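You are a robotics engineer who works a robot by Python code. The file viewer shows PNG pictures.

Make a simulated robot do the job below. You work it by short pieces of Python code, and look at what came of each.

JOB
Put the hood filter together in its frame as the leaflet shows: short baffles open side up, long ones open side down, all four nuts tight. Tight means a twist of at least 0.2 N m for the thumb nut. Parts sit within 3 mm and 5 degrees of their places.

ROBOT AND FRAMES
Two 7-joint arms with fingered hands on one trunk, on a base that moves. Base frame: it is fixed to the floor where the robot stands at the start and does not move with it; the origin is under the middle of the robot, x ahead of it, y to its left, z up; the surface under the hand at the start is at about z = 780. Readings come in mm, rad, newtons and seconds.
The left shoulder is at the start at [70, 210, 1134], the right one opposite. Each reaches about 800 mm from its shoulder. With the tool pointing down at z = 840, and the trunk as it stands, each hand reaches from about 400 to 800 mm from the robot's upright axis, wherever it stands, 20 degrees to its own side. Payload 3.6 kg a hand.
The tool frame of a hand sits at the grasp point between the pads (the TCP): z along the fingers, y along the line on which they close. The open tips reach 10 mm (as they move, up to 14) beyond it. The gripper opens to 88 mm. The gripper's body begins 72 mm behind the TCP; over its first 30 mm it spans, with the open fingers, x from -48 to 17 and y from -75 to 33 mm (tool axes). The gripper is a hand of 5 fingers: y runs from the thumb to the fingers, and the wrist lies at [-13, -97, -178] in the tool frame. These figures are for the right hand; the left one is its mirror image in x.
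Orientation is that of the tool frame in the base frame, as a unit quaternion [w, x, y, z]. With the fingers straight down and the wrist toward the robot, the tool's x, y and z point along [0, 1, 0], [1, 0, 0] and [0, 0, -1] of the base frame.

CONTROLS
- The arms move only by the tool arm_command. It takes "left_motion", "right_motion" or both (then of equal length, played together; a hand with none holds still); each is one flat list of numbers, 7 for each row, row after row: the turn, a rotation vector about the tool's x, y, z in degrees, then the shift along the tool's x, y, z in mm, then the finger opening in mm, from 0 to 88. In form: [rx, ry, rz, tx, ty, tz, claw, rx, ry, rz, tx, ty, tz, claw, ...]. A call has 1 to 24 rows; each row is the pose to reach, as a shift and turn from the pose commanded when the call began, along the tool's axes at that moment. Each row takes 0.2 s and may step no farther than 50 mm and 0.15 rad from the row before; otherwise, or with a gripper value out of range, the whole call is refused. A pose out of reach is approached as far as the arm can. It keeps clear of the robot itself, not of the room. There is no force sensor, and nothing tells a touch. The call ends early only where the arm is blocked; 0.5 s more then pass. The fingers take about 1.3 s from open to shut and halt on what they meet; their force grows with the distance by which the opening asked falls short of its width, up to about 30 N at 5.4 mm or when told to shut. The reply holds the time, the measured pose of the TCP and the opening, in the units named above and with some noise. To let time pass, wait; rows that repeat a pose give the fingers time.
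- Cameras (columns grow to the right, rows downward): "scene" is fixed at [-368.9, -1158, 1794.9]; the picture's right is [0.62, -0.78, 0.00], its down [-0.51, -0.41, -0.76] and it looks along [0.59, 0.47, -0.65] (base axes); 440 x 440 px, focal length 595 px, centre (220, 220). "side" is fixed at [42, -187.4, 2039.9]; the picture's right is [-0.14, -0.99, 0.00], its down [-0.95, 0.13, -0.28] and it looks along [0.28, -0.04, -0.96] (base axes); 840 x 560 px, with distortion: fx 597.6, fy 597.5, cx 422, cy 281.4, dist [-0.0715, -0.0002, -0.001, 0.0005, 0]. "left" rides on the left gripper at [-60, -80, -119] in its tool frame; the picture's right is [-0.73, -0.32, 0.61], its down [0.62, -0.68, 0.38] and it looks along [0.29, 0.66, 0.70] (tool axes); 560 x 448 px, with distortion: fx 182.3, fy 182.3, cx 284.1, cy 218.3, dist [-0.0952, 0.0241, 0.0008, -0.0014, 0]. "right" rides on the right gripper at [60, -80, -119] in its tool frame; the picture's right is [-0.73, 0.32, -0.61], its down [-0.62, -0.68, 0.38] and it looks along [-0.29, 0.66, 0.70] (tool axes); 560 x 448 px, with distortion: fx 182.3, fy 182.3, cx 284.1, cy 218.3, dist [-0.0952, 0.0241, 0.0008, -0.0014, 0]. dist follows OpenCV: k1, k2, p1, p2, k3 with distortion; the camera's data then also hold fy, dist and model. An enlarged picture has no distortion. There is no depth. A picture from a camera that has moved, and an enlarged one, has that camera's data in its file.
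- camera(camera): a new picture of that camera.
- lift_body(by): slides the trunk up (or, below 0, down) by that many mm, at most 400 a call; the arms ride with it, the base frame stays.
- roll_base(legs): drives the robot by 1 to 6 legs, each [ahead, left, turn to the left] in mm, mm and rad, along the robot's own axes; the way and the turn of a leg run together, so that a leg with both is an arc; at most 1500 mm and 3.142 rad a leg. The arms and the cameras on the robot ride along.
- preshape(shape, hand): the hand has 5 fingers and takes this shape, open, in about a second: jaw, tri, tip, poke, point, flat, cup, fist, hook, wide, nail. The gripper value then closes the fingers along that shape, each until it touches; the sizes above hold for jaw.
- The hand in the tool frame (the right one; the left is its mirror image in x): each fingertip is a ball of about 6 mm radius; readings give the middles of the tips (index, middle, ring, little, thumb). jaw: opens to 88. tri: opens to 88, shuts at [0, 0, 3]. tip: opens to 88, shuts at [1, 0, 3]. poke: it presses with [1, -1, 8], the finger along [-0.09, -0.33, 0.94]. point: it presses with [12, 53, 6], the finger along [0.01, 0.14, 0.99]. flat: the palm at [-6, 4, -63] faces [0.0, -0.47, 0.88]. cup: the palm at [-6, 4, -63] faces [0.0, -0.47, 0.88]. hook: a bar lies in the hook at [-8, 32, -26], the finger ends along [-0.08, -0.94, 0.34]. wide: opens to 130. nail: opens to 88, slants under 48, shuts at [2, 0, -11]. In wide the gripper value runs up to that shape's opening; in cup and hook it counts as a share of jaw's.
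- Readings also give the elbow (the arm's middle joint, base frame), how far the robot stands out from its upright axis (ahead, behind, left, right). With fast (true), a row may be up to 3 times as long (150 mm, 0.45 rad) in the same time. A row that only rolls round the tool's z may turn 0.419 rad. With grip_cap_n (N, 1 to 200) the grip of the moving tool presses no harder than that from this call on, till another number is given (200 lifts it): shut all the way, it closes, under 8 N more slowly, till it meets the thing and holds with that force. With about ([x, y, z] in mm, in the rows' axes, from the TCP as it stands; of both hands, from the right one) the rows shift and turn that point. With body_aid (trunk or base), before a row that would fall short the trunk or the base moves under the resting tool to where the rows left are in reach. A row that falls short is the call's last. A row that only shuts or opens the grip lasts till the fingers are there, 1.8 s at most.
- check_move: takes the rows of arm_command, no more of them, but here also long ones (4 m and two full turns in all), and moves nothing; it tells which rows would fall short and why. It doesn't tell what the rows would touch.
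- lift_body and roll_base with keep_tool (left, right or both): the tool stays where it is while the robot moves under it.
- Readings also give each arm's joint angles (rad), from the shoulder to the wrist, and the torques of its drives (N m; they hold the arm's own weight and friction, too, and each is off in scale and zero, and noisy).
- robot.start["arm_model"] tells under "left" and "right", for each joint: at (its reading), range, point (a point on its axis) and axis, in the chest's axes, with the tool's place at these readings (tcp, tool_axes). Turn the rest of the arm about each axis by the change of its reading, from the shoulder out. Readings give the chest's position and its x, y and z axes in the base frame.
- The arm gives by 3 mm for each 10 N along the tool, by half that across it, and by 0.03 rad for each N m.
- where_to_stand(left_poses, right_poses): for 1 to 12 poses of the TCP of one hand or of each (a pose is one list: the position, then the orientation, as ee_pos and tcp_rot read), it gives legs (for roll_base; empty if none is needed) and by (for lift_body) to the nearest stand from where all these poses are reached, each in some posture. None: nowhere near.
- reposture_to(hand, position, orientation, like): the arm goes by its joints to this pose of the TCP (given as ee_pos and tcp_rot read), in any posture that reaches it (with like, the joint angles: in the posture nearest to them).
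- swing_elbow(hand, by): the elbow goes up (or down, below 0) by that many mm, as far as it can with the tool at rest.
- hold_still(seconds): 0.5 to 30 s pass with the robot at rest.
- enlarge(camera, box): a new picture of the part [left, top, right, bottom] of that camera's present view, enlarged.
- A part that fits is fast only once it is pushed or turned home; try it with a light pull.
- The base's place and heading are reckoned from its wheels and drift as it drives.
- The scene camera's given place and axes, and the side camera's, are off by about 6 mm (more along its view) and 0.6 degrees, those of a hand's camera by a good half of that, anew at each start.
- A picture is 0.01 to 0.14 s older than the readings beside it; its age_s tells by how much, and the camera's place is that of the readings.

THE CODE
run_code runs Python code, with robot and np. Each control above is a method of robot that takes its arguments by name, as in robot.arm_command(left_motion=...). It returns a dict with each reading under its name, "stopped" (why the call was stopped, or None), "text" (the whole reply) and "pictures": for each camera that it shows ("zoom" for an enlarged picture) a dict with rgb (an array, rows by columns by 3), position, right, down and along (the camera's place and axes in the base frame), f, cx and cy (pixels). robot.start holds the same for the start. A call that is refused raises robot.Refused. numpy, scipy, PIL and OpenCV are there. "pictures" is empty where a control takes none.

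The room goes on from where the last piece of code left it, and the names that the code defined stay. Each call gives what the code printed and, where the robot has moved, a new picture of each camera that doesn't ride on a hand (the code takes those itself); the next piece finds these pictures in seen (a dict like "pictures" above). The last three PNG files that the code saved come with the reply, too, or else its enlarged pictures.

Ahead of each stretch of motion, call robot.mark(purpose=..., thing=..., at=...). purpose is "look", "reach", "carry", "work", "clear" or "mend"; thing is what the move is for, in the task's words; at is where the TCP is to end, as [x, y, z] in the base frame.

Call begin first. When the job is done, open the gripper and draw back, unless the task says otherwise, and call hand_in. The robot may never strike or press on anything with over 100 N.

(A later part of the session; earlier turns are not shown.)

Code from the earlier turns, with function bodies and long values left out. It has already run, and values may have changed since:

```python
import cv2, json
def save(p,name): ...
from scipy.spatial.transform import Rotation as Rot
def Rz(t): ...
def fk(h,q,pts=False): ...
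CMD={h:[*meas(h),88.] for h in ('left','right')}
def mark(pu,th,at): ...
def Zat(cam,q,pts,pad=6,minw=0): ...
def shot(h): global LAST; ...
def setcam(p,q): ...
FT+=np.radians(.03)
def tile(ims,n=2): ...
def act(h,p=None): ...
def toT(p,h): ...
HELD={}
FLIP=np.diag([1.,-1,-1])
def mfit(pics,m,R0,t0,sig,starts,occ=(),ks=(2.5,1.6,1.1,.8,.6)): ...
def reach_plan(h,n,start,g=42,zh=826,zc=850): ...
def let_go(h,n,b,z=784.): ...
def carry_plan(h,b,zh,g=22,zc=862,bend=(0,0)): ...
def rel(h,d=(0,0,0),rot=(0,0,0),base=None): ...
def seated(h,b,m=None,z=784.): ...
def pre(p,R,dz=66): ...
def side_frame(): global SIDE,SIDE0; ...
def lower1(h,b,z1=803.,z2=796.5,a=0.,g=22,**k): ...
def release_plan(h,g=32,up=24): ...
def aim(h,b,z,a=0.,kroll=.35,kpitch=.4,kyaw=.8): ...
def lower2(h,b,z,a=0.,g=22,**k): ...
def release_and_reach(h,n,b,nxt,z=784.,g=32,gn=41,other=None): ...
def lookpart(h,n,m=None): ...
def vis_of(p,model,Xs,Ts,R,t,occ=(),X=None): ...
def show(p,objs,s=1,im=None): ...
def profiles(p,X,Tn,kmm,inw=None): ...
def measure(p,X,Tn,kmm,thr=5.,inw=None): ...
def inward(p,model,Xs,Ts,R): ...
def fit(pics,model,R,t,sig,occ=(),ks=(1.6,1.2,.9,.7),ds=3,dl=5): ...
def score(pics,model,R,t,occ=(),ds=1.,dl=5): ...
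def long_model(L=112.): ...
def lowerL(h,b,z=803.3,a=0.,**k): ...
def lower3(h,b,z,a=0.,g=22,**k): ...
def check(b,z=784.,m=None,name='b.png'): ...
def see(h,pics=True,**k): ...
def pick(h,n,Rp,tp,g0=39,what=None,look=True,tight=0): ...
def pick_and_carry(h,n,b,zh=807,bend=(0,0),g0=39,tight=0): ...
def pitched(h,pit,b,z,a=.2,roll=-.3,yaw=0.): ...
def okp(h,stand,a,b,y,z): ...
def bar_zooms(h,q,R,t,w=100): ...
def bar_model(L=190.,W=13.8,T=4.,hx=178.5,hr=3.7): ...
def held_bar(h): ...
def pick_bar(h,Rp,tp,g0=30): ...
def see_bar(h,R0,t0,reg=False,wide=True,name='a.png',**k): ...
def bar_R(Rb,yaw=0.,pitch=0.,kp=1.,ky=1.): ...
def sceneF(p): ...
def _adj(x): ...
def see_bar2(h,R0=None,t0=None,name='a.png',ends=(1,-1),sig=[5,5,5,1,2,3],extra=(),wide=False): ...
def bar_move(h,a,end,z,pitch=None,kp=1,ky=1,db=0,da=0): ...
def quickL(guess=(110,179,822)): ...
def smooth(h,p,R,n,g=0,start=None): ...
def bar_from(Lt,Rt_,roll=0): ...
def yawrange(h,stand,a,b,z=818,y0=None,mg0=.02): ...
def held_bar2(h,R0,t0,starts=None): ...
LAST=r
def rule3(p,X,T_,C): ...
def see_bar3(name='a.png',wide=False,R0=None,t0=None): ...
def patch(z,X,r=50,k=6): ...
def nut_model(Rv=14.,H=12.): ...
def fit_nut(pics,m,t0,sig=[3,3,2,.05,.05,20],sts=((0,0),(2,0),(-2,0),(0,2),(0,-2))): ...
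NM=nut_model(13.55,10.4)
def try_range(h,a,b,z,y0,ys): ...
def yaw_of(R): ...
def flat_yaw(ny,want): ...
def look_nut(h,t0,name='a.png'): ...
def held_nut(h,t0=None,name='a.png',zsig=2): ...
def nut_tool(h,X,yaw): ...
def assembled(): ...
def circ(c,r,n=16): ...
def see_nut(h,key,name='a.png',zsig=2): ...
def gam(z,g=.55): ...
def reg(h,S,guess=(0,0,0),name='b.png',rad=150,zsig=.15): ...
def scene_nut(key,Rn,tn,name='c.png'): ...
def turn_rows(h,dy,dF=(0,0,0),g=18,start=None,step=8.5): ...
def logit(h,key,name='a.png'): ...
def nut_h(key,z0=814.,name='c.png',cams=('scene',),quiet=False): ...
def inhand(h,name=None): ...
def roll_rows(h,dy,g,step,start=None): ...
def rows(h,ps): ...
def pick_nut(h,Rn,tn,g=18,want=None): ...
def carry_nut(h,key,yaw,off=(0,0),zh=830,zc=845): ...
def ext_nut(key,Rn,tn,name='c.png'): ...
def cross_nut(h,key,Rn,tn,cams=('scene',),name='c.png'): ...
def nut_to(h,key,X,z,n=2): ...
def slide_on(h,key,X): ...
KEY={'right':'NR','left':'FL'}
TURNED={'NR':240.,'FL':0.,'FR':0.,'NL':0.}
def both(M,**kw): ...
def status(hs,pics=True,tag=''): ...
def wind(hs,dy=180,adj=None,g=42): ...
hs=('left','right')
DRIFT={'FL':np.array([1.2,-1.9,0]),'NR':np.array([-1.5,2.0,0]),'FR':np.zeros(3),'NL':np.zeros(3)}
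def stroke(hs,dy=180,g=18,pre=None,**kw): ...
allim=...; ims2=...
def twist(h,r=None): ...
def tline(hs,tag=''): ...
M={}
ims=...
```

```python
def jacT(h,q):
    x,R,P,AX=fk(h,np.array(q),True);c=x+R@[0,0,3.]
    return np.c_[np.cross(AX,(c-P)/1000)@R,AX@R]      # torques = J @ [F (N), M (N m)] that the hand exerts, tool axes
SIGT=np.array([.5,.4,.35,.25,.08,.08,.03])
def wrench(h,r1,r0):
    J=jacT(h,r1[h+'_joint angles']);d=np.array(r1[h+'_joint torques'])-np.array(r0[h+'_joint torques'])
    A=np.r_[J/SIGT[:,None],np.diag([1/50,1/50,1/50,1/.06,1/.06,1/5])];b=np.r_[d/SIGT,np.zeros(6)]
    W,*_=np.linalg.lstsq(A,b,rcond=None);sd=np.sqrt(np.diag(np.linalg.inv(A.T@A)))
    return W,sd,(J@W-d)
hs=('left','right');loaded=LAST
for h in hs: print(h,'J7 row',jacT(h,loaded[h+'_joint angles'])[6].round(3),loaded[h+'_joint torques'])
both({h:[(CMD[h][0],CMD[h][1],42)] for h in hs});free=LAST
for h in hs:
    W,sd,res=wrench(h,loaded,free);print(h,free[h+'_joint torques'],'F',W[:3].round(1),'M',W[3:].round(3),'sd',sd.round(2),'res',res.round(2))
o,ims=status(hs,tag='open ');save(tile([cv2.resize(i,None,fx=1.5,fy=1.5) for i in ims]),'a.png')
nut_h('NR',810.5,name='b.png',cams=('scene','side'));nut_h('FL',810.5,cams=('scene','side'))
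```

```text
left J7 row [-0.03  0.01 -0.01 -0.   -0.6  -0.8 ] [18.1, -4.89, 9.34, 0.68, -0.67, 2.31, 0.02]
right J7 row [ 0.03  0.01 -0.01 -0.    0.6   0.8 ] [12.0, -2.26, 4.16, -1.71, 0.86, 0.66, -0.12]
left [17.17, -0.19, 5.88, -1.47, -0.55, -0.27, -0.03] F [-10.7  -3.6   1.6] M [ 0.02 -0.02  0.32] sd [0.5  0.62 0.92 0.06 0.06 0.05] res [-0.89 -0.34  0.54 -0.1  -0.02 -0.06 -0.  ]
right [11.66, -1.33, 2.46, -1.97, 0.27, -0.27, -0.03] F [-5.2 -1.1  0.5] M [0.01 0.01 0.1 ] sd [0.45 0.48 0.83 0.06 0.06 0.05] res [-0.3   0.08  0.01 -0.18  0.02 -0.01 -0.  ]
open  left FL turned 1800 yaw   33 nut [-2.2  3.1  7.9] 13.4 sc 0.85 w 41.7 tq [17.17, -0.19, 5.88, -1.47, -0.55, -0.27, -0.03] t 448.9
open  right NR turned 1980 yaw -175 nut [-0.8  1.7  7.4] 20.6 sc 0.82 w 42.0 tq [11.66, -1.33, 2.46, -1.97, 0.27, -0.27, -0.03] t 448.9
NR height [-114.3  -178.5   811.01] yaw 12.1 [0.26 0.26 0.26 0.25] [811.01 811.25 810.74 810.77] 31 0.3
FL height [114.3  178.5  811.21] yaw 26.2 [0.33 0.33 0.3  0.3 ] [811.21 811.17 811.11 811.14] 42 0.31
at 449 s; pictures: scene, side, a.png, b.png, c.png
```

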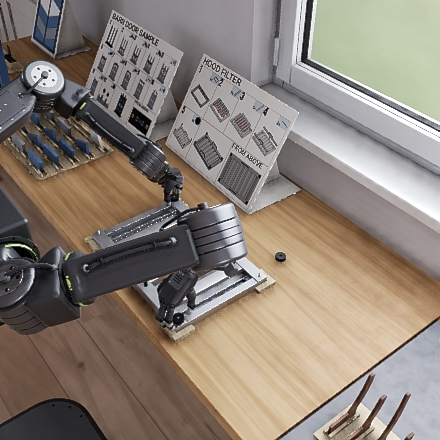

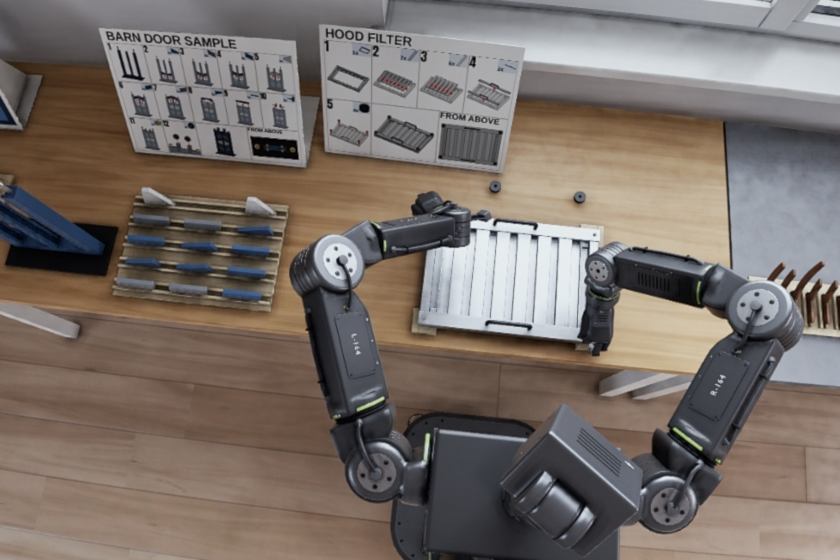

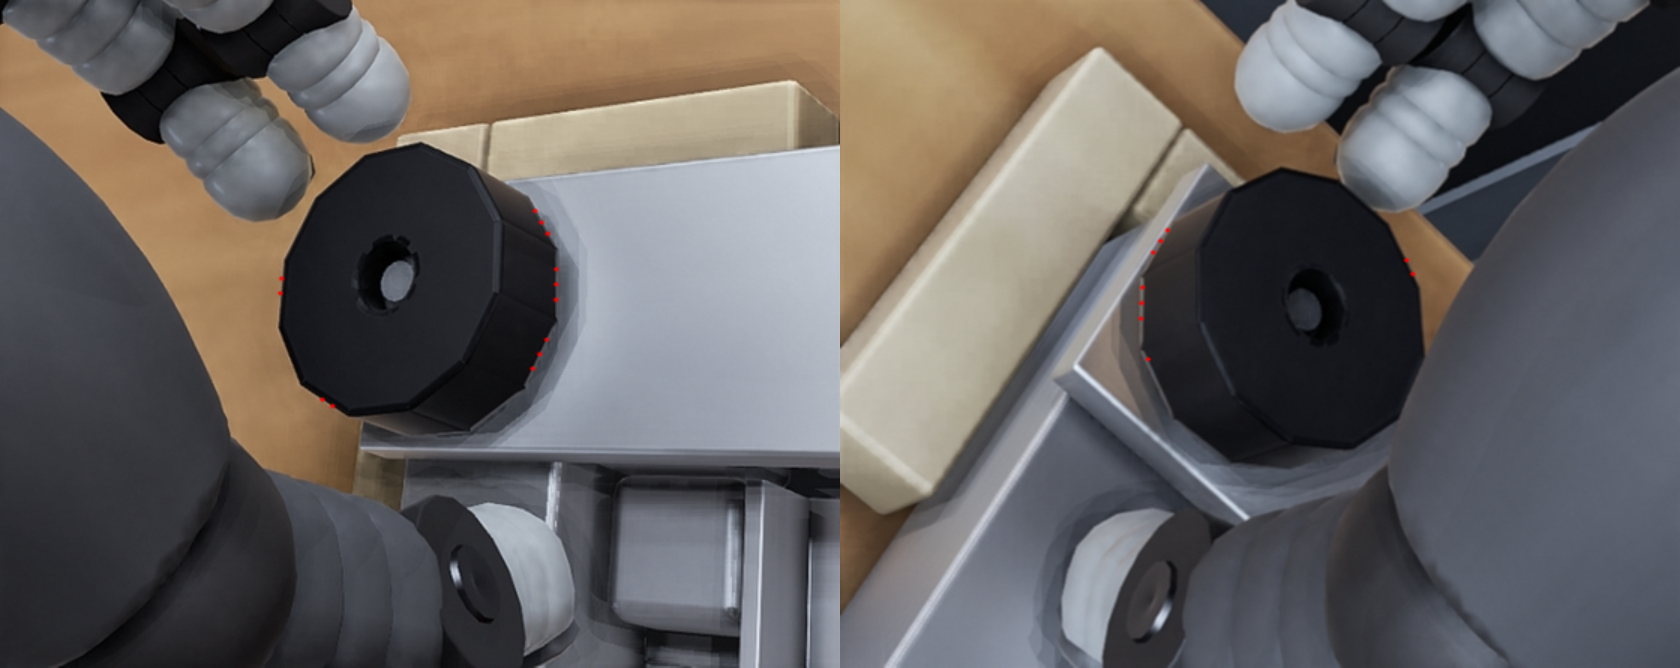

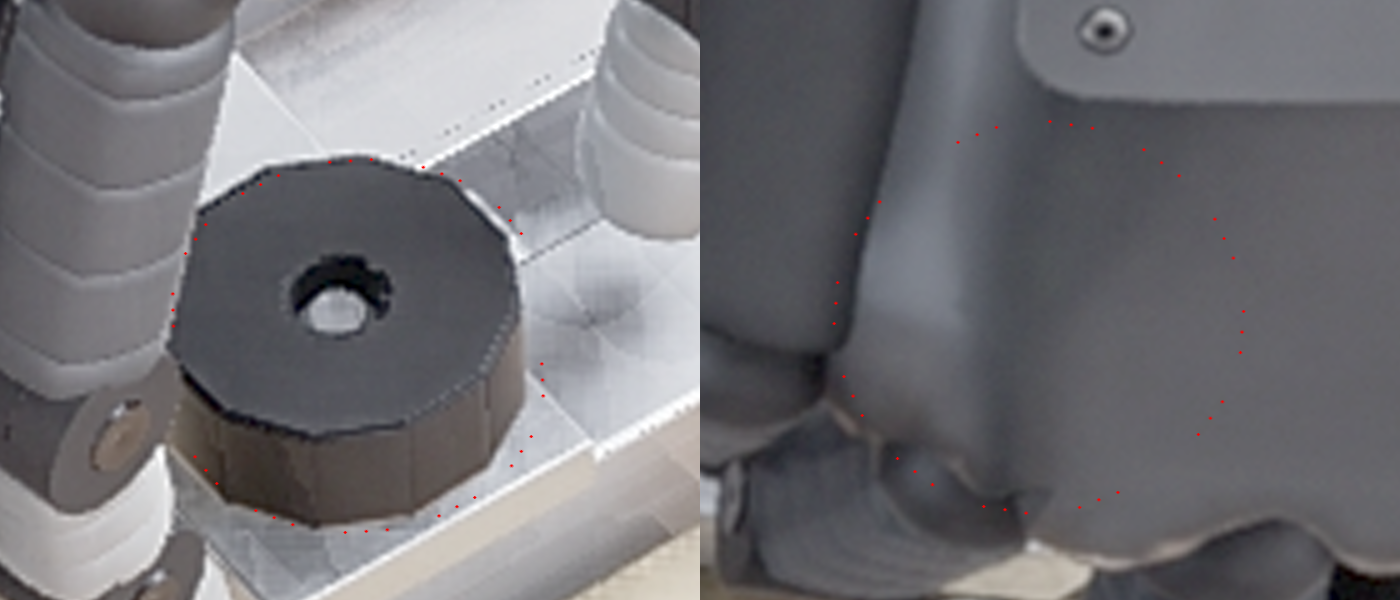

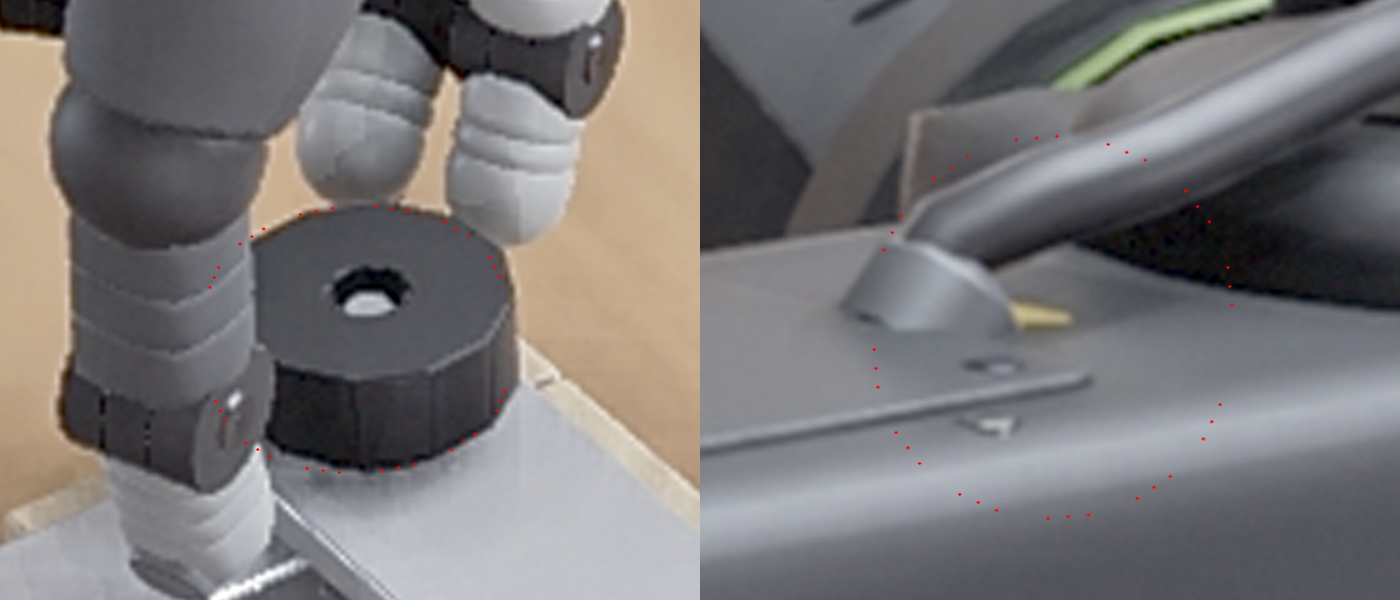

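```python
def twist3(h,r=None):
    r=r or LAST;J=jacT(h,r[h+'_joint angles'])[4:];u=np.array([0,181.,-97]);u/=np.linalg.norm(u)
    A=np.c_[J[:,0],J[:,:3]@u,J[:,5]];return np.linalg.solve(A,np.array(r[h+'_joint torques'])[4:])
BASE={h:twist3(h,free) for h in hs};print('free',BASE,'loaded',{h:twist3(h,loaded)-BASE[h] for h in hs})
def centre(h,k=1.,dz=0.):
    p0,R0,_=CMD[h];d=(HELD[h][1]-{'right':[0,0,0],'left':[0.2,1.,0]}[h])*[1,1,0]*k;return p0+R0@d+[0,0,dz],R0
def tw(hs,tag):
    out={}
    for h in hs:
        w=twist3(h)-BASE[h];out[h]=w[2];T=LAST[h+'_fingertips'];print(tag,h,'twist %.2f'%w[2],'F',w[:2].round(1),'w',LAST[h+'_gripper_width'],'tips',T[0],T[1],T[4],'t',LAST['t'])
    return out
mark('work','thumb nut',CMD['right'][0])
M={}
for h in hs:
    p,R=centre(h);st=(p,R,14);M[h]=[(p,R,42),st]+roll_rows(h,-24,14,8,start=st)
both(M);o=tw(hs,'+24');best=dict(o);readings=[LAST]
for k in range(3):
    todo=[h for h in hs if best[h]<.33]
    if not todo: break
    both({h:roll_rows(h,-12,14,12) for h in todo});o=tw(todo,'+%d'%(36+12*k));readings.append(LAST)
    for h in todo: best[h]=max(best[h],o[h])
print(best);o,ims=status(hs);save(tile([cv2.resize(i,None,fx=1.5,fy=1.5) for i in ims]),'a.png')
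```

```text
free {'left': array([0.28, 3.2 , 0.08]), 'right': array([-0.34,  1.92, -0.05])} loaded {'left': array([-11.08,  -4.21,   0.31]), 'right': array([-5.09, -1.39,  0.11])}
+24 left twist 0.23 F [-1.7  3. ] w 17.4 tips [-6.7, 16.5, 2.8] [7.8, 13.4, 2.2] [-7.6, -15.0, 2.8] t 451.1
+24 right twist 0.10 F [ 2.1 -0.5] w 16.4 tips [8.1, 14.2, 4.0] [-8.4, 15.2, 3.1] [-3.6, -17.3, 1.8] t 451.1
+36 left twist 0.25 F [-12.7  -4.3] w 13.2 tips [-5.7, 14.9, 2.7] [7.2, 8.9, 0.5] [8.2, -9.7, 1.3] t 452.2
+36 right twist 0.11 F [2.1 2.1] w 13.4 tips [6.9, 11.3, 2.4] [-7.9, 10.4, 2.3] [-3.1, -13.9, 2.3] t 452.2
+48 left twist 0.16 F [-9.  -2.9] w 15.9 tips [-7.7, 16.5, 4.6] [7.4, 14.1, 3.0] [4.0, -16.3, 2.6] t 453.1
+48 right twist 0.06 F [-1.9  0.7] w 15.3 tips [6.7, 11.7, 3.1] [-7.8, 13.0, 2.9] [-0.2, -15.7, 3.0] t 453.1
+60 left twist 0.16 F [-10.7   1.1] w 15.2 tips [-7.0, 16.7, 3.6] [8.0, 10.7, 2.5] [-0.1, -14.6, 1.8] t 454.1
+60 right twist 0.06 F [0.4 1.5] w 15.0 tips [7.8, 13.7, 3.9] [-7.0, 12.5, 3.0] [0.0, -17.3, 3.0] t 454.1
{'left': np.float64(0.245826174327972), 'right': np.float64(0.11095996617962528)}
 left FL turned 1800 yaw  -27 nut [-3.7  1.4  7.7]  1.9 sc 0.81 w 15.2 tq [15.95, -4.17, 8.3, 2.87, 0.82, 2.02, 0.19] t 454.1
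 right NR turned 1980 yaw  125 nut [ 2.1 -0.7  8.7] 17.0 sc 0.83 w 15.0 tq [8.63, -2.23, 2.91, 0.05, 0.62, -0.02, 0.05] t 454.1
at 456 s; pictures: scene, side, a.png
```

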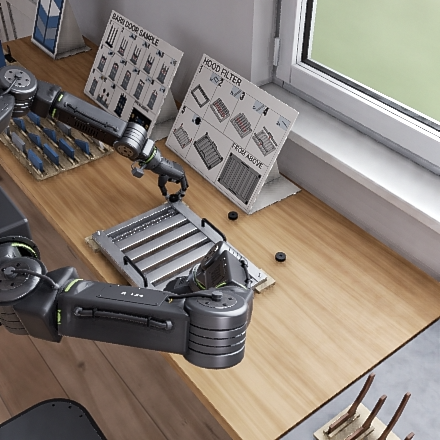

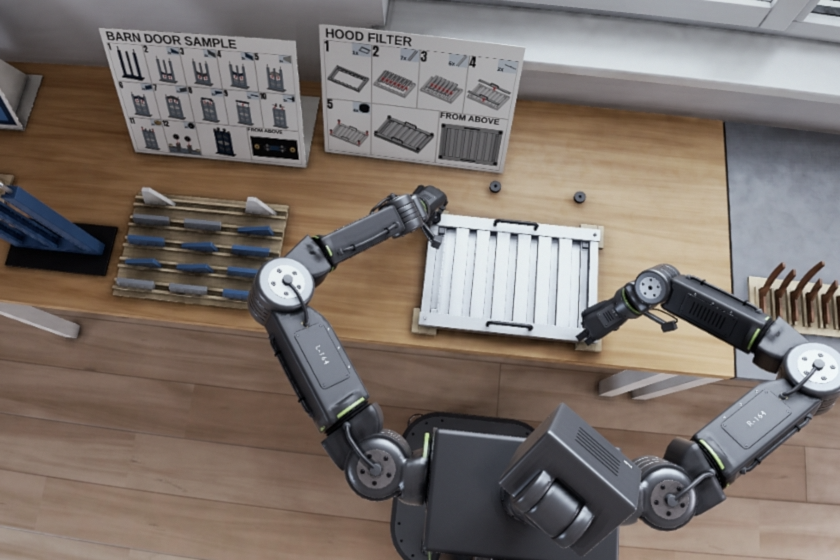

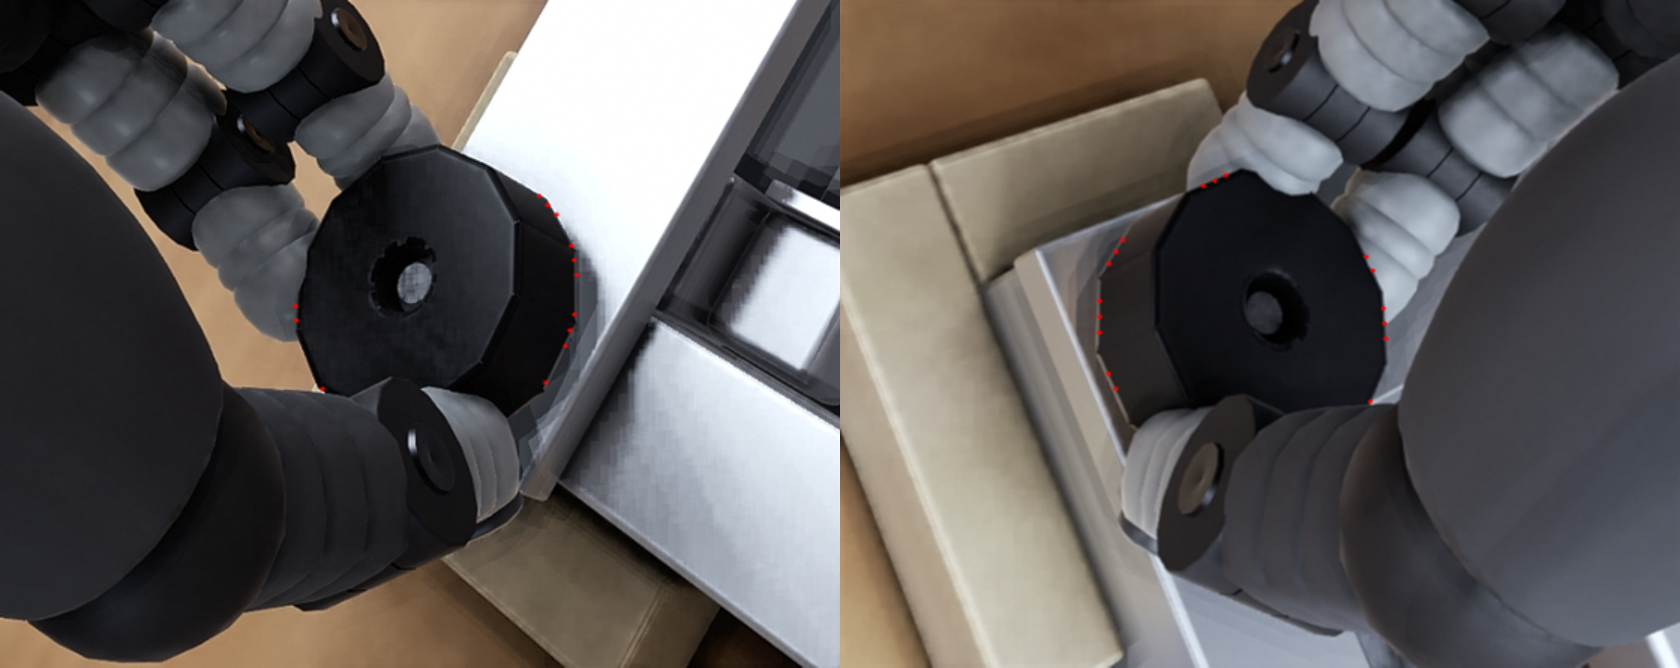

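```python
import inspect
print(LAST['text'])
q=shot('side');save(q['rgb'],'a.png')
ims=[]
for h in hs:
    q=shot(h);ims.append(q['rgb'])
save(tile(ims,2),'b.png')
q=shot('scene');save(q['rgb'],'c.png')
```

```text
t: 454.1
left_ee_pos: [543.2, -280.2, 819.3]
left_tcp_rot: [0.002, 0.909, 0.417, 0.001]
left_gripper_width: 15.2
left_shape: tri
left_fingertips: [[-7.0, 16.7, 3.6], [8.0, 10.7, 2.5], [20.7, -3.2, -55.1], [30.8, -3.4, -59.0], [-0.1, -14.6, 1.8]]
left_joint angles: [1.71, 0.744, -2.129, 1.588, 1.272, -0.515, 0.614]
left_joint torques: [15.95, -4.17, 8.3, 2.87, 0.82, 2.02, 0.19]
left_elbow: [315.9, 3.9, 1126.1]
right_ee_pos: [233.5, -573.3, 819.5]
right_tcp_rot: [0.002, -0.187, 0.982, -0.001]
right_gripper_width: 15.0
right_shape: tri
right_fingertips: [[7.8, 13.7, 3.9], [-7.0, 12.5, 3.0], [-21.2, -3.8, -54.3], [-30.9, -4.5, -58.1], [0.0, -17.3, 3.0]]
right_joint angles: [1.731, 0.983, -2.14, 1.951, 2.213, -1.019, -1.585]
right_joint torques: [8.63, -2.23, 2.91, 0.05, 0.62, -0.02, 0.05]
right_elbow: [59.7, -810.5, 1124.9]
left joints allow a turn about the tool's z of: [0.0, -2.094]
right joints allow a turn about the tool's z of: [0.873, -2.269]
trunk travel left (down, up): [-646.0, 294.0]
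robot x, y, heading: [-88.4, -309.7, -0.243]
stands out: [649.0, 267.0, 478.0, 526.0]
chest position: [-79.9, -310.6, 1107.6]
chest axes: [[0.971, -0.239, -0.0039], [0.239, 0.971, -0.001], [0.004, 0.0001, 1.0]]
at 459 s; pictures: a.png, b.png, c.png
```

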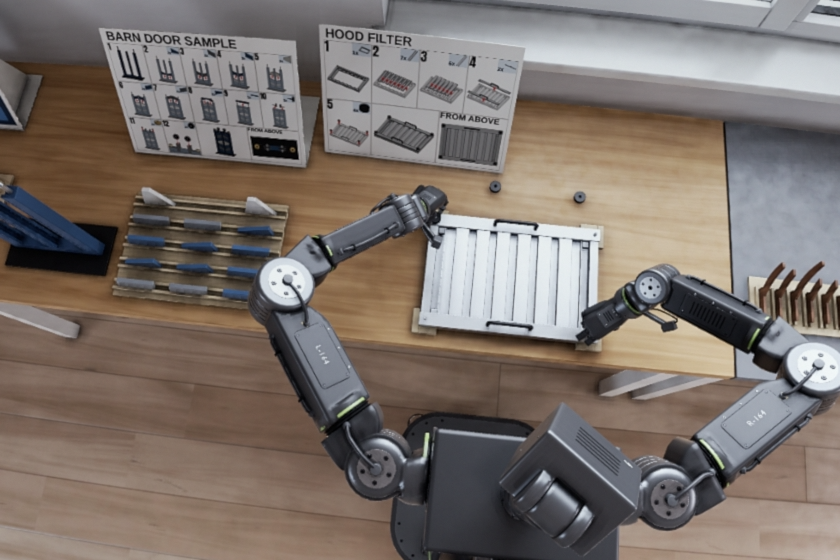

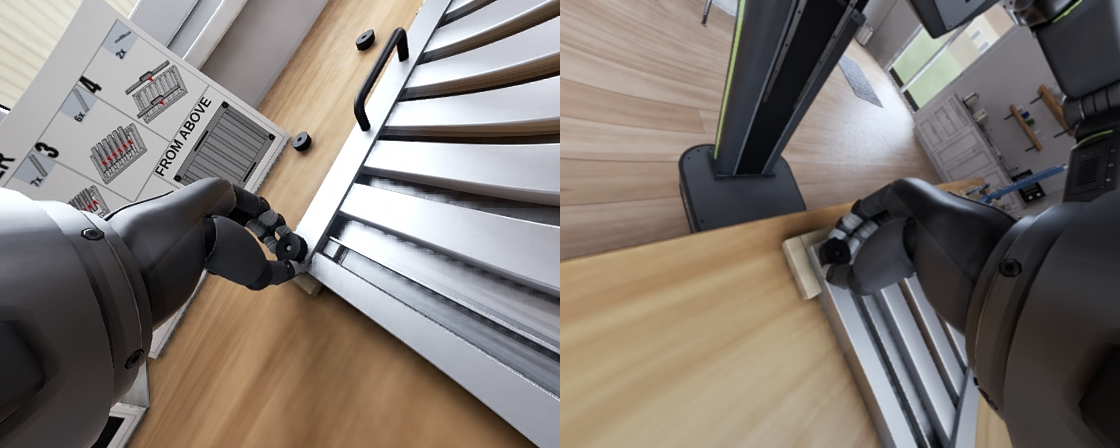

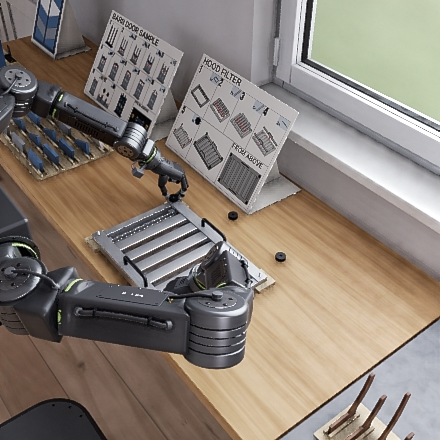

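```python
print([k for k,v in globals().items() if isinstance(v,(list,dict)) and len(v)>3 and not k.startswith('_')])
r=robot.camera(camera='scene');print(r.keys());print(r['text'][:300])
np.set_printoptions(precision=3,suppress=True,linewidth=160)
for h in hs:
    print(h);print(jacT(h,LAST[h+'_joint angles']))
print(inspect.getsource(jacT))
tw(hs,'last')
print(robot.start['arm_model']['right'])
```

```text
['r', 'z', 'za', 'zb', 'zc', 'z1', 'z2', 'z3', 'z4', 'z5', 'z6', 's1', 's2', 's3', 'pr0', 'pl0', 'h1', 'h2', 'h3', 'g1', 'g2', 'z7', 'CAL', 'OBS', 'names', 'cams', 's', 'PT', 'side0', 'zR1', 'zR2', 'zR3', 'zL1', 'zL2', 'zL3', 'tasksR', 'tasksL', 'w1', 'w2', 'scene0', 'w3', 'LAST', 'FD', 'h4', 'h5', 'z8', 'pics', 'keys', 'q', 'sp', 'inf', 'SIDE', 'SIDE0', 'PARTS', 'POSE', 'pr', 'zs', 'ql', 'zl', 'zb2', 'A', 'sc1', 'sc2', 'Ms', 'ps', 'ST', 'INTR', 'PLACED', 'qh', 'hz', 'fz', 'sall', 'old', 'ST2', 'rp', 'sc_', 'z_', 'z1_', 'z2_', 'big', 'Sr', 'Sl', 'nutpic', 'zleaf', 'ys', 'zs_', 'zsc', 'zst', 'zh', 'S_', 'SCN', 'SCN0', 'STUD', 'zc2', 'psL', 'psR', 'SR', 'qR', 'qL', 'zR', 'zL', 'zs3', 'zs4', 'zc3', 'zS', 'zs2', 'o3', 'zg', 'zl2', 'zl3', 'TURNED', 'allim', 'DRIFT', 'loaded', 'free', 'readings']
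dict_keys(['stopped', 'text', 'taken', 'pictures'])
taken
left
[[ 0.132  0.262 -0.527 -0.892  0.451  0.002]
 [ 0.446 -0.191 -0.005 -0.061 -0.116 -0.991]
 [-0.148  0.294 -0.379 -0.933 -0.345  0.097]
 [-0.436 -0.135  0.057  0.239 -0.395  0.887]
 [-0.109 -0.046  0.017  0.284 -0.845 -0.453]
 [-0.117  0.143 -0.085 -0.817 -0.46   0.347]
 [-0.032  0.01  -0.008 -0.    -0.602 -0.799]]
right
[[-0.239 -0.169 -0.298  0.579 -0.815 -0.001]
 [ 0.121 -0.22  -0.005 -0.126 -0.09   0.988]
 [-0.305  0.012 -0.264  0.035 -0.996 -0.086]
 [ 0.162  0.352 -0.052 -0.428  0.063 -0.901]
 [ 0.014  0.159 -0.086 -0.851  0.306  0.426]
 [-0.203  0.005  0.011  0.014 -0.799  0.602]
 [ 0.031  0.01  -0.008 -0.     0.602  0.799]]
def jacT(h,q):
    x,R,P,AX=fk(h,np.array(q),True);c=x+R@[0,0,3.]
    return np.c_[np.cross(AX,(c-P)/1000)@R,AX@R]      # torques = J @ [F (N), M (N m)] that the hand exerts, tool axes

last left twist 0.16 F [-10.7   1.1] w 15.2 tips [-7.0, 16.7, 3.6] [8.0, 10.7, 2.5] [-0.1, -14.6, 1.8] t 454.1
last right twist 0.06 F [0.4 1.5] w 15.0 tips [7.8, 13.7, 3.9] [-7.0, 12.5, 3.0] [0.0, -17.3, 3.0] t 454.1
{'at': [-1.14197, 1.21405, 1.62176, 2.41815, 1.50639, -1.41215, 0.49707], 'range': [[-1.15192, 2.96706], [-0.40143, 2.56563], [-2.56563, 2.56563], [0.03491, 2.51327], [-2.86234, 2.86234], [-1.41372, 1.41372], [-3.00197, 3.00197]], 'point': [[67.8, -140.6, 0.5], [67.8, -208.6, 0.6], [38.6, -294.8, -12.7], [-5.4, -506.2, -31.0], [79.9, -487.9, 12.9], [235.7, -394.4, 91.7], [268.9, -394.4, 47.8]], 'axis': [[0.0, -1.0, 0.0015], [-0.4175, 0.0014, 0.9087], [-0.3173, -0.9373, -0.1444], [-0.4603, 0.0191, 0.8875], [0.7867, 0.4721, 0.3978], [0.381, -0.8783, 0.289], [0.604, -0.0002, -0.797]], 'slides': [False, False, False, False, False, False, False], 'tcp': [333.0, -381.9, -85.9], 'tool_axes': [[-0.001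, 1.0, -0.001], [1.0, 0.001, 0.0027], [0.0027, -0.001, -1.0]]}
at 462 s; pictures: none, as the robot has not moved
```

```python
print(type(readings),len(readings))
for r in (readings if isinstance(readings,list) else readings.values()):
    try:
        for h in hs:
            T=r[h+'_fingertips'];print(h,r['t'],(twist3(h,r)-BASE[h]).round(2),r[h+'_gripper_width'],T[0],T[1],T[4],r[h+'_joint torques'][4:])
    except Exception as e: print(e, type(r))
for nm in ('loaded','free'):
    r=globals()[nm]
    for h in hs:
        T=r[h+'_fingertips'];print(nm,h,r['t'],(twist3(h,r)-BASE[h]).round(2),r[h+'_gripper_width'],T[0],T[1],T[4],r[h+'_joint torques'][4:])
ims=[]
for h in hs:
    q=toT(shot(h),h);z=setcam(Zat(h,q,[[0,0,4]]),q);ims.append(gam(z)['rgb'])
save(tile(ims,2),'a.png')
o,_=status(hs,tag='now')
for h in hs:
    p,R=act(h);print(h,'act-cmd in tool',(p-CMD[h][0])@R,np.degrees(Rot.from_matrix(CMD[h][1].T@R).as_rotvec()))
```

```text
<class 'list'> 4
left 451.1 [-1.74  3.01  0.23] 17.4 [-6.7, 16.5, 2.8] [7.8, 13.4, 2.2] [-7.6, -15.0, 2.8] [-1.09, 0.46, -0.12]
right 451.1 [ 2.07 -0.53  0.1 ] 16.4 [8.1, 14.2, 4.0] [-8.4, 15.2, 3.1] [-3.6, -17.3, 1.8] [0.11, -0.42, 0.11]
left 452.2 [-12.69  -4.26   0.25] 13.2 [-5.7, 14.9, 2.7] [7.2, 8.9, 0.5] [8.2, -9.7, 1.3] [0.64, 2.6, 0.12]
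right 452.2 [2.06 2.15 0.11] 13.4 [6.9, 11.3, 2.4] [-7.9, 10.4, 2.3] [-3.1, -13.9, 2.3] [0.67, -0.59, 0.15]
left 453.1 [-8.98 -2.89  0.16] 15.9 [-7.7, 16.5, 4.6] [7.4, 14.1, 3.0] [4.0, -16.3, 2.6] [0.61, 1.67, 0.09]
right 453.1 [-1.87  0.72  0.06] 15.3 [6.7, 11.7, 3.1] [-7.8, 13.0, 2.9] [-0.2, -15.7, 3.0] [0.54, 0.35, -0.03]
left 454.1 [-10.71   1.11   0.16] 15.2 [-7.0, 16.7, 3.6] [8.0, 10.7, 2.5] [-0.1, -14.6, 1.8] [0.82, 2.02, 0.19]
right 454.1 [0.44 1.48 0.06] 15.0 [7.8, 13.7, 3.9] [-7.0, 12.5, 3.0] [0.0, -17.3, 3.0] [0.62, -0.02, 0.05]
loaded left 447.1 [-11.08  -4.21   0.31] 13.0 [-7.3, 16.1, 2.9] [8.4, 7.9, 2.1] [6.6, -10.7, 0.4] [-0.67, 2.31, 0.02]
loaded right 447.1 [-5.09 -1.39  0.11] 14.9 [10.3, 11.0, 2.2] [-6.3, 16.9, 2.6] [-0.5, -13.8, 1.6] [0.86, 0.66, -0.12]
free left 448.9 [0. 0. 0.] 41.7 [-6.3, 27.6, 2.6] [7.5, 27.4, 2.6] [-0.6, -28.0, 3.4] [-0.55, -0.27, -0.03]
free right 448.9 [0. 0. 0.] 42.0 [6.9, 27.3, 3.1] [-7.5, 28.0, 2.7] [-0.6, -29.2, 1.7] [0.27, -0.27, -0.03]
now left FL turned 1800 yaw  -27 nut [-3.7  0.7  8. ] 15.7 sc 0.68 w 15.2 tq [15.95, -4.17, 8.3, 2.87, 0.82, 2.02, 0.19] t 454.1
now right NR turned 1980 yaw  125 nut [ 2.7 -0.8  8.5] 16.4 sc 0.83 w 15.0 tq [8.63, -2.23, 2.91, 0.05, 0.62, -0.02, 0.05] t 454.1
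left act-cmd in tool [ 2.09   0.39  -0.383] [-0.172 -0.185  0.389]
right act-cmd in tool [-3.291 -0.446  0.19 ] [0.335 0.072 0.003]
at 469 s; pictures: a.png
```

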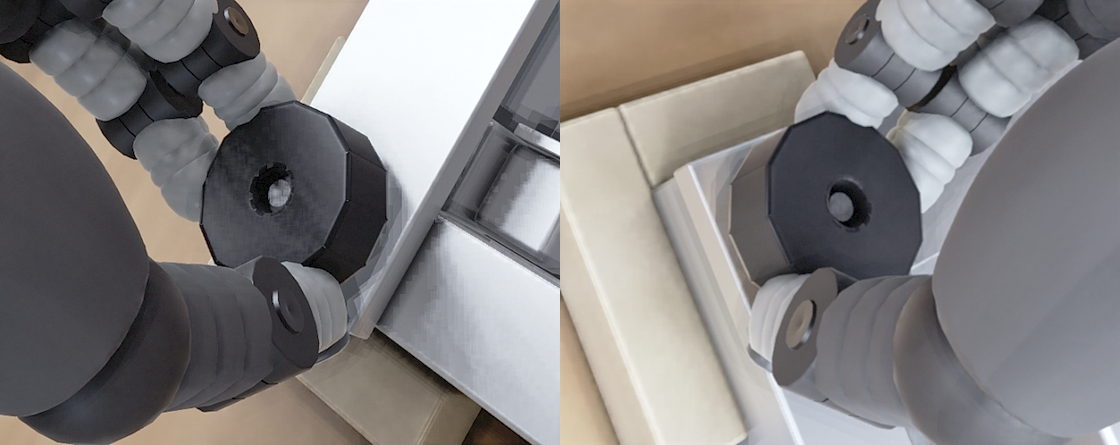

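```python
RLOG=[]
def lean_rows(h,dy,n0,n1,g=14,step=8.5,start=None):
    """turn about the nut's axis while the nut's place in the hand goes from n0 to n1"""
    p0,R0,_=start or CMD[h];n=int(np.ceil(abs(dy)/step));n0=np.r_[n0,0.];n1=np.r_[n1,0.];c=p0+R0@n0;out=[]
    for k in np.arange(1,n+1)/n:
        R=R0@Rot.from_rotvec([0,0,-np.radians(dy*k)]).as_matrix();out.append((c+Rz(FT)@(DRIFT[KEY[h]]*(-dy/180)*k)-R@(n0+(n1-n0)*k),R,g))
    return out
mark('work','thumb nut',CMD['right'][0])
both({'right':lean_rows('right',-34,(2.7,-.8),(-3.,-.3))});TURNED['NR']+=34;RLOG.append(LAST)
tw(hs,'lean');o,ims=status(('right',),tag='lean');save(ims[0],'a.png');print(LAST["right joints allow a turn about the tool's z of"])
```

```text
lean left twist 0.10 F [-7.8 -2. ] w 16.2 tips [-6.8, 14.6, 2.7] [7.0, 11.8, 2.5] [0.0, -16.2, 3.0] t 470.8
lean right twist 0.03 F [-1.3 -0. ] w 15.0 tips [6.1, 9.1, 3.4] [-8.0, 15.4, 4.3] [7.0, -10.8, 1.5] t 470.8
lean right NR turned 2014 yaw   91 nut [-3.5  0.2  7.9] 15.8 sc 0.61 w 15.0 tq [8.43, -0.79, 4.08, -1.82, 0.05, 0.49, -0.05] t 470.8
[1.047, -2.967]
at 471 s; pictures: scene, side, a.png
```

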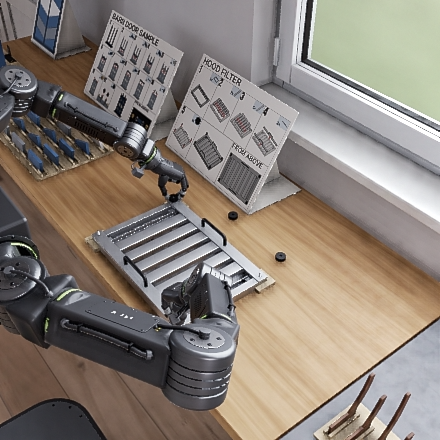

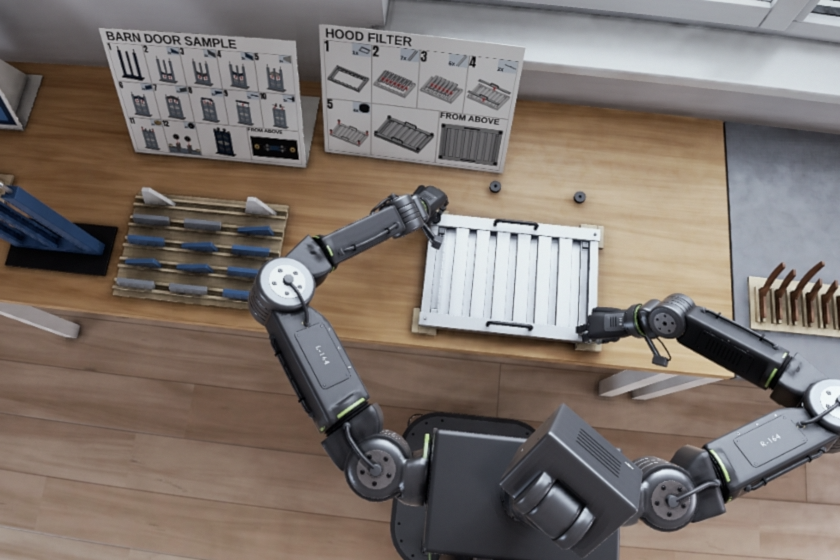

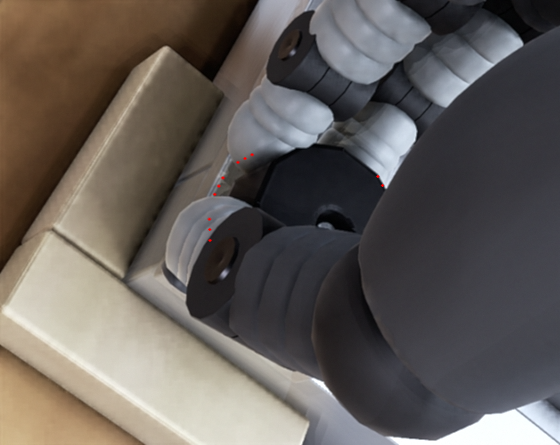

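```python
both({'right':lean_rows('right',-16,(-3.,-.3),(-1.,-.3))});TURNED['NR']+=16;RLOG.append(LAST)
tw(hs,'lean');o,ims=status(('right',),tag='lean');print(LAST["right joints allow a turn about the tool's z of"])
h='right';q=toT(shot(h),h);z=setcam(Zat(h,q,[[0,0,4]]),q);save(tile([ims[0],gam(z)['rgb']],2),'a.png')
p,R=act(h);print(h,'act-cmd in tool',(p-CMD[h][0])@R,np.degrees(Rot.from_matrix(CMD[h][1].T@R).as_rotvec()))
```

```text
lean left twist 0.01 F [-3.6  0.4] w 15.9 tips [-7.1, 15.8, 3.6] [8.0, 12.3, 2.9] [2.7, -13.9, 1.9] t 471.8
lean right twist 0.06 F [-4.1 -0.6] w 15.0 tips [6.5, 7.9, 2.4] [-7.8, 16.3, 4.4] [3.0, -12.5, 1.4] t 471.8
lean right NR turned 2030 yaw   75 nut [-1.9  1.6  7.3] 19.8 sc 0.62 w 15.0 tq [8.02, -1.06, 4.08, -2.9, -0.46, 0.69, -0.12] t 471.8
[0.873, -3.316]
right act-cmd in tool [ 0.293  1.416 -0.37 ] [-0.048 -0.127 -0.384]
at 472 s; pictures: scene, side, a.png
```

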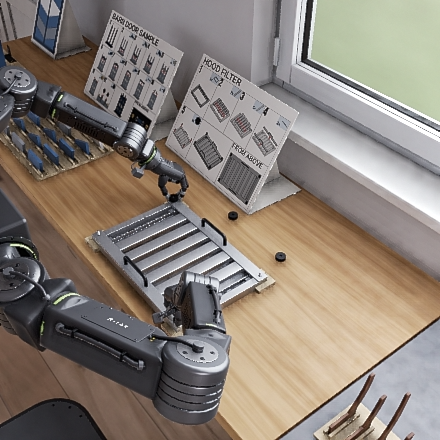

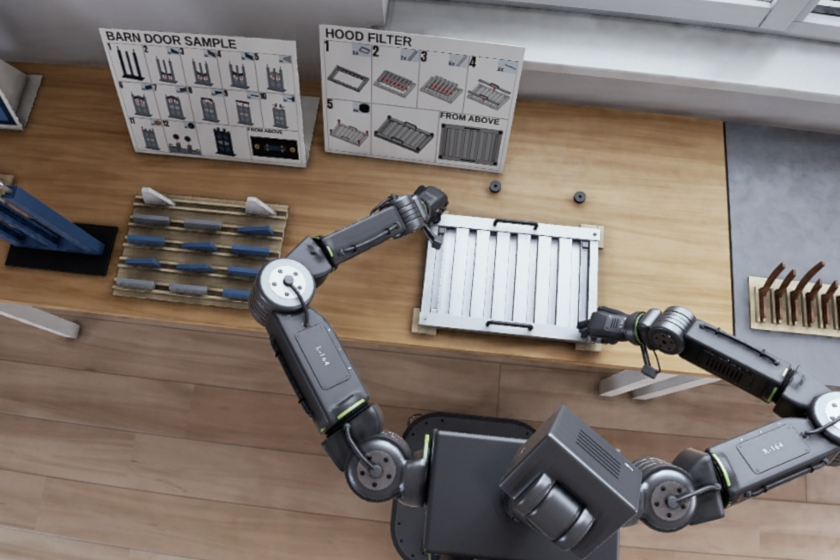

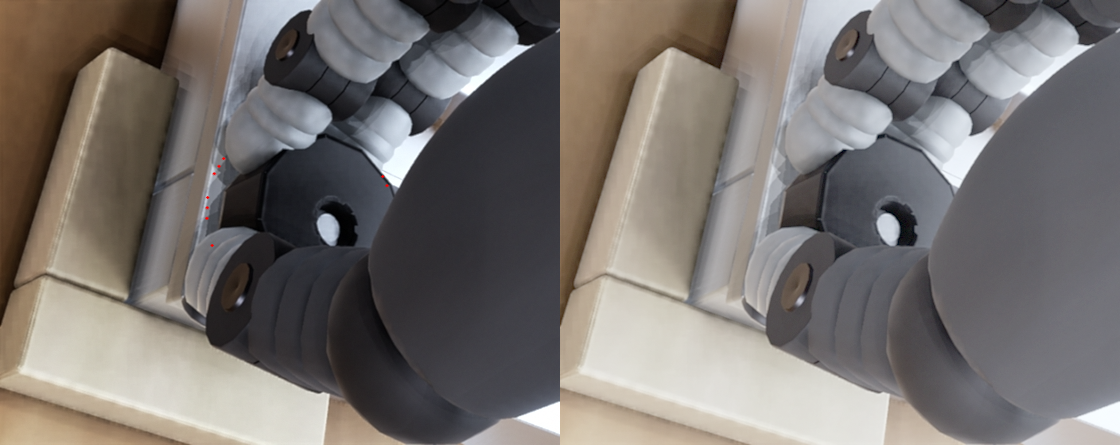

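```python
PIC=[]
def nut_abs(h,x0=None,keep=True):
    q=toT(shot(h),h);t0=HELD[h][1] if x0 is None else np.array(x0,float);z=setcam(Zat(h,q,[[0,0,4]]),q)
    o=mfit([z],NM,FLIP,np.array([t0[0],t0[1],8.3]),[2.5,2.5,.3,.1,.1,20],[(a,b,0,0,0,y) for a,b in ((0,0),(2,0),(-2,0),(-4,0),(0,2),(0,-2),(-2,2),(-2,-2)) for y in (0,10,20)],ks=(2.5,1.5,1.,.7,.5));sc,R,t,inf=o[0]
    ys=[np.degrees(Rot.from_matrix(k[1]@FLIP.T).as_rotvec())[2]%30 for k in o[:5]];HELD[h]=(R,t,NM);hy=yaw_of(act(h)[1])
    print(h,'nut',t.round(1),'in hand',np.round(ys,1),'sc',np.round([k[0] for k in o[:5]],2),'hand yaw %.1f'%hy,'abs %.1f'%((hy-ys[0])%30))
    im=show(gam(z),[(NM,R,t)],s=1)
    if keep: PIC.append((h,LAST['t'],z,R,t,hy))
    return im
ims=[nut_abs('right',(-4,0)),nut_abs('left',(-3,0))]
save(tile(ims,2),'a.png')
nut_h('NR',811,name='b.png',cams=('scene','side'));nut_h('FL',811,name='c.png',cams=('scene','side'))
```

```text
right nut [-5.5  1.   8.3] in hand [ 0.  30.   0.1 27.3  0.4] sc [0.75 0.75 0.75 0.74 0.74] hand yaw 75.6 abs 15.6
left nut [-1.7  1.   8.3] in hand [11.9  8.6 14.3 15.1 10.2] sc [0.77 0.72 0.72 0.7  0.69] hand yaw -27.0 abs 21.1
NR height [-114.298 -178.502  809.616] yaw 10.7 [0.219 0.214 0.208 0.195] [809.616 809.072 809.892 809.07 ] 17 0.17
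FL height [114.295 178.502 810.359] yaw 22.0 [0.539 0.536 0.534 0.532] [810.359 810.298 810.344 810.329] 52 0.16
at 472 s; pictures: a.png, b.png, c.png
```

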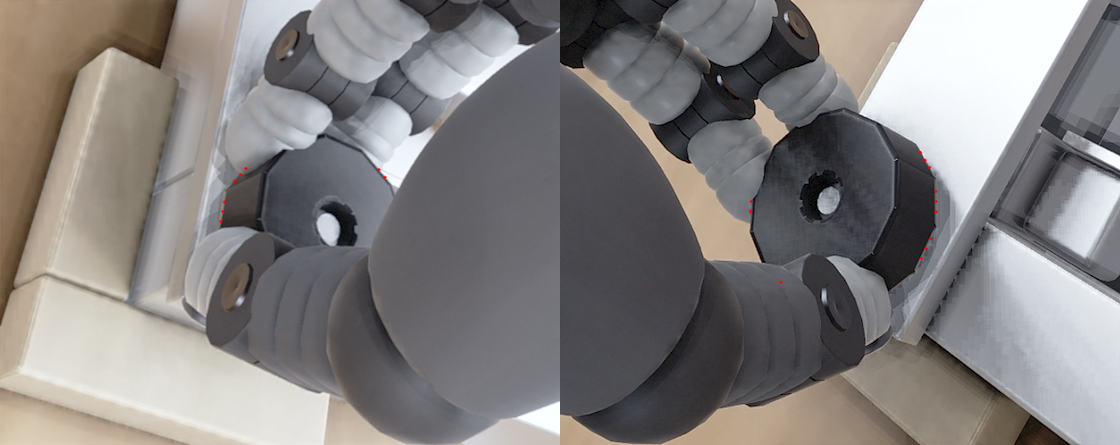

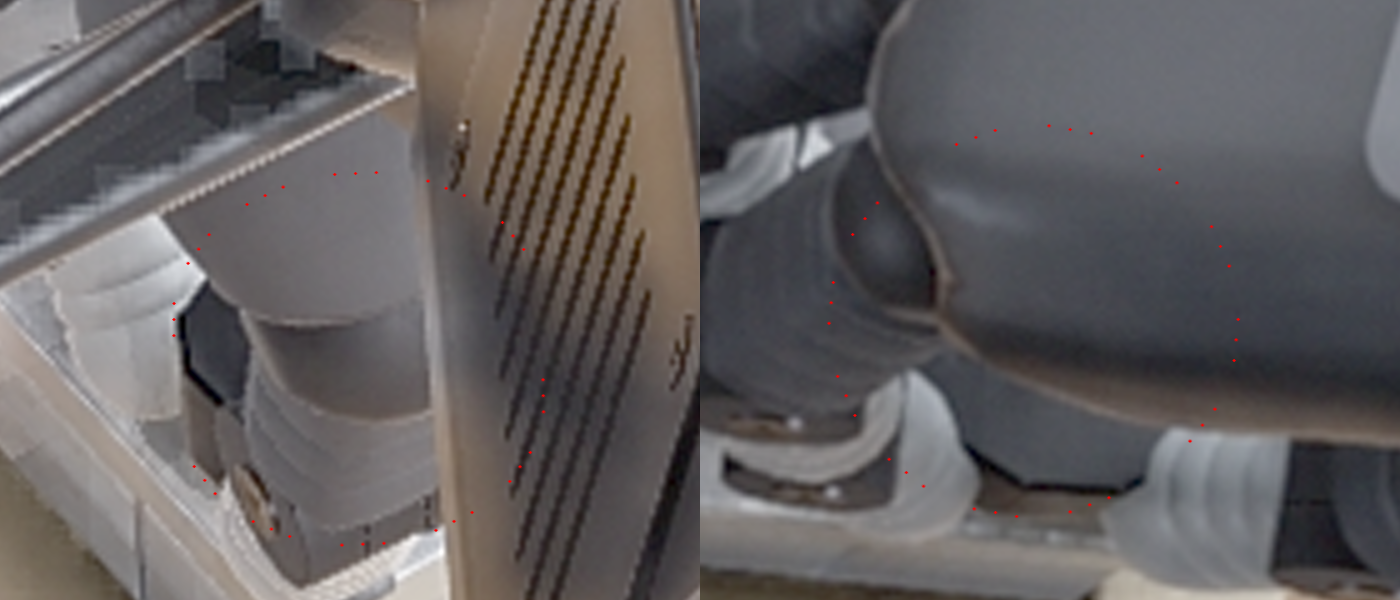

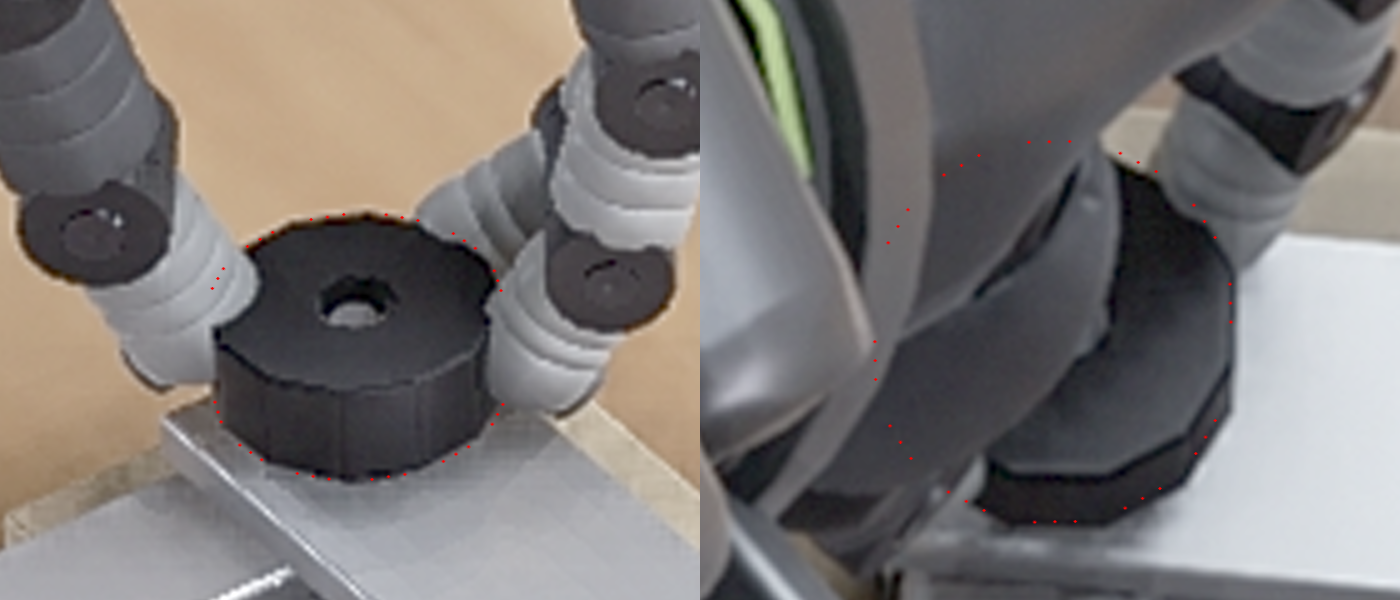

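```python
def avg(hs,n=3,tag=''):
    global LAST
    rs=[LAST]
    for i in range(n-1):
        LAST=robot.hold_still(seconds=.5);rs.append(LAST)
    RLOG.extend(rs);out={}
    for h in hs:
        W=np.array([twist3(h,r)-BASE[h] for r in rs]);T=np.mean([r[h+'_fingertips'] for r in rs],0);out[h]=W.mean(0)
        print(tag,h,'yaw %.0f'%yaw_of(CMD[h][1]),'twist',W[:,2].round(2),'mean %.2f'%W[:,2].mean(),'F',W[:,:2].mean(0).round(1),'w',[r[h+'_gripper_width'] for r in rs],'tips',T[0].round(1),T[1].round(1),T[4].round(1))
    return out
both({'right':[(CMD['right'][0],CMD['right'][1],0)]+lean_rows('right',-10,(-5.,0),(-4.,0),g=0,step=5)});TURNED['NR']+=10
avg(hs,3);save(nut_abs('right'),'a.png')
```

```text
left yaw -27 twist [0.13 0.02 0.12] mean 0.09 F [-5.  -1.5] w [16.1, 13.6, 15.1] tips [-7.  12.5  2.9] [ 7.3 13.1  2.9] [  1.3 -13.    1.7]
 right yaw 65 twist [0.35 0.42 0.38] mean 0.38 F [-3.5  1.6] w [4.8, 4.8, 4.8] tips [6.  0.9 0.7] [-5.7  6.3  0.9] [ 8.9  1.3 -3.9]
right nut [-5.3  4.1  8.3] in hand [20.1 17.3 25.7 25.8 23.1] sc [0.76 0.75 0.74 0.73 0.66] hand yaw 66.2 abs 16.1
at 474 s; pictures: scene, side, a.png
```

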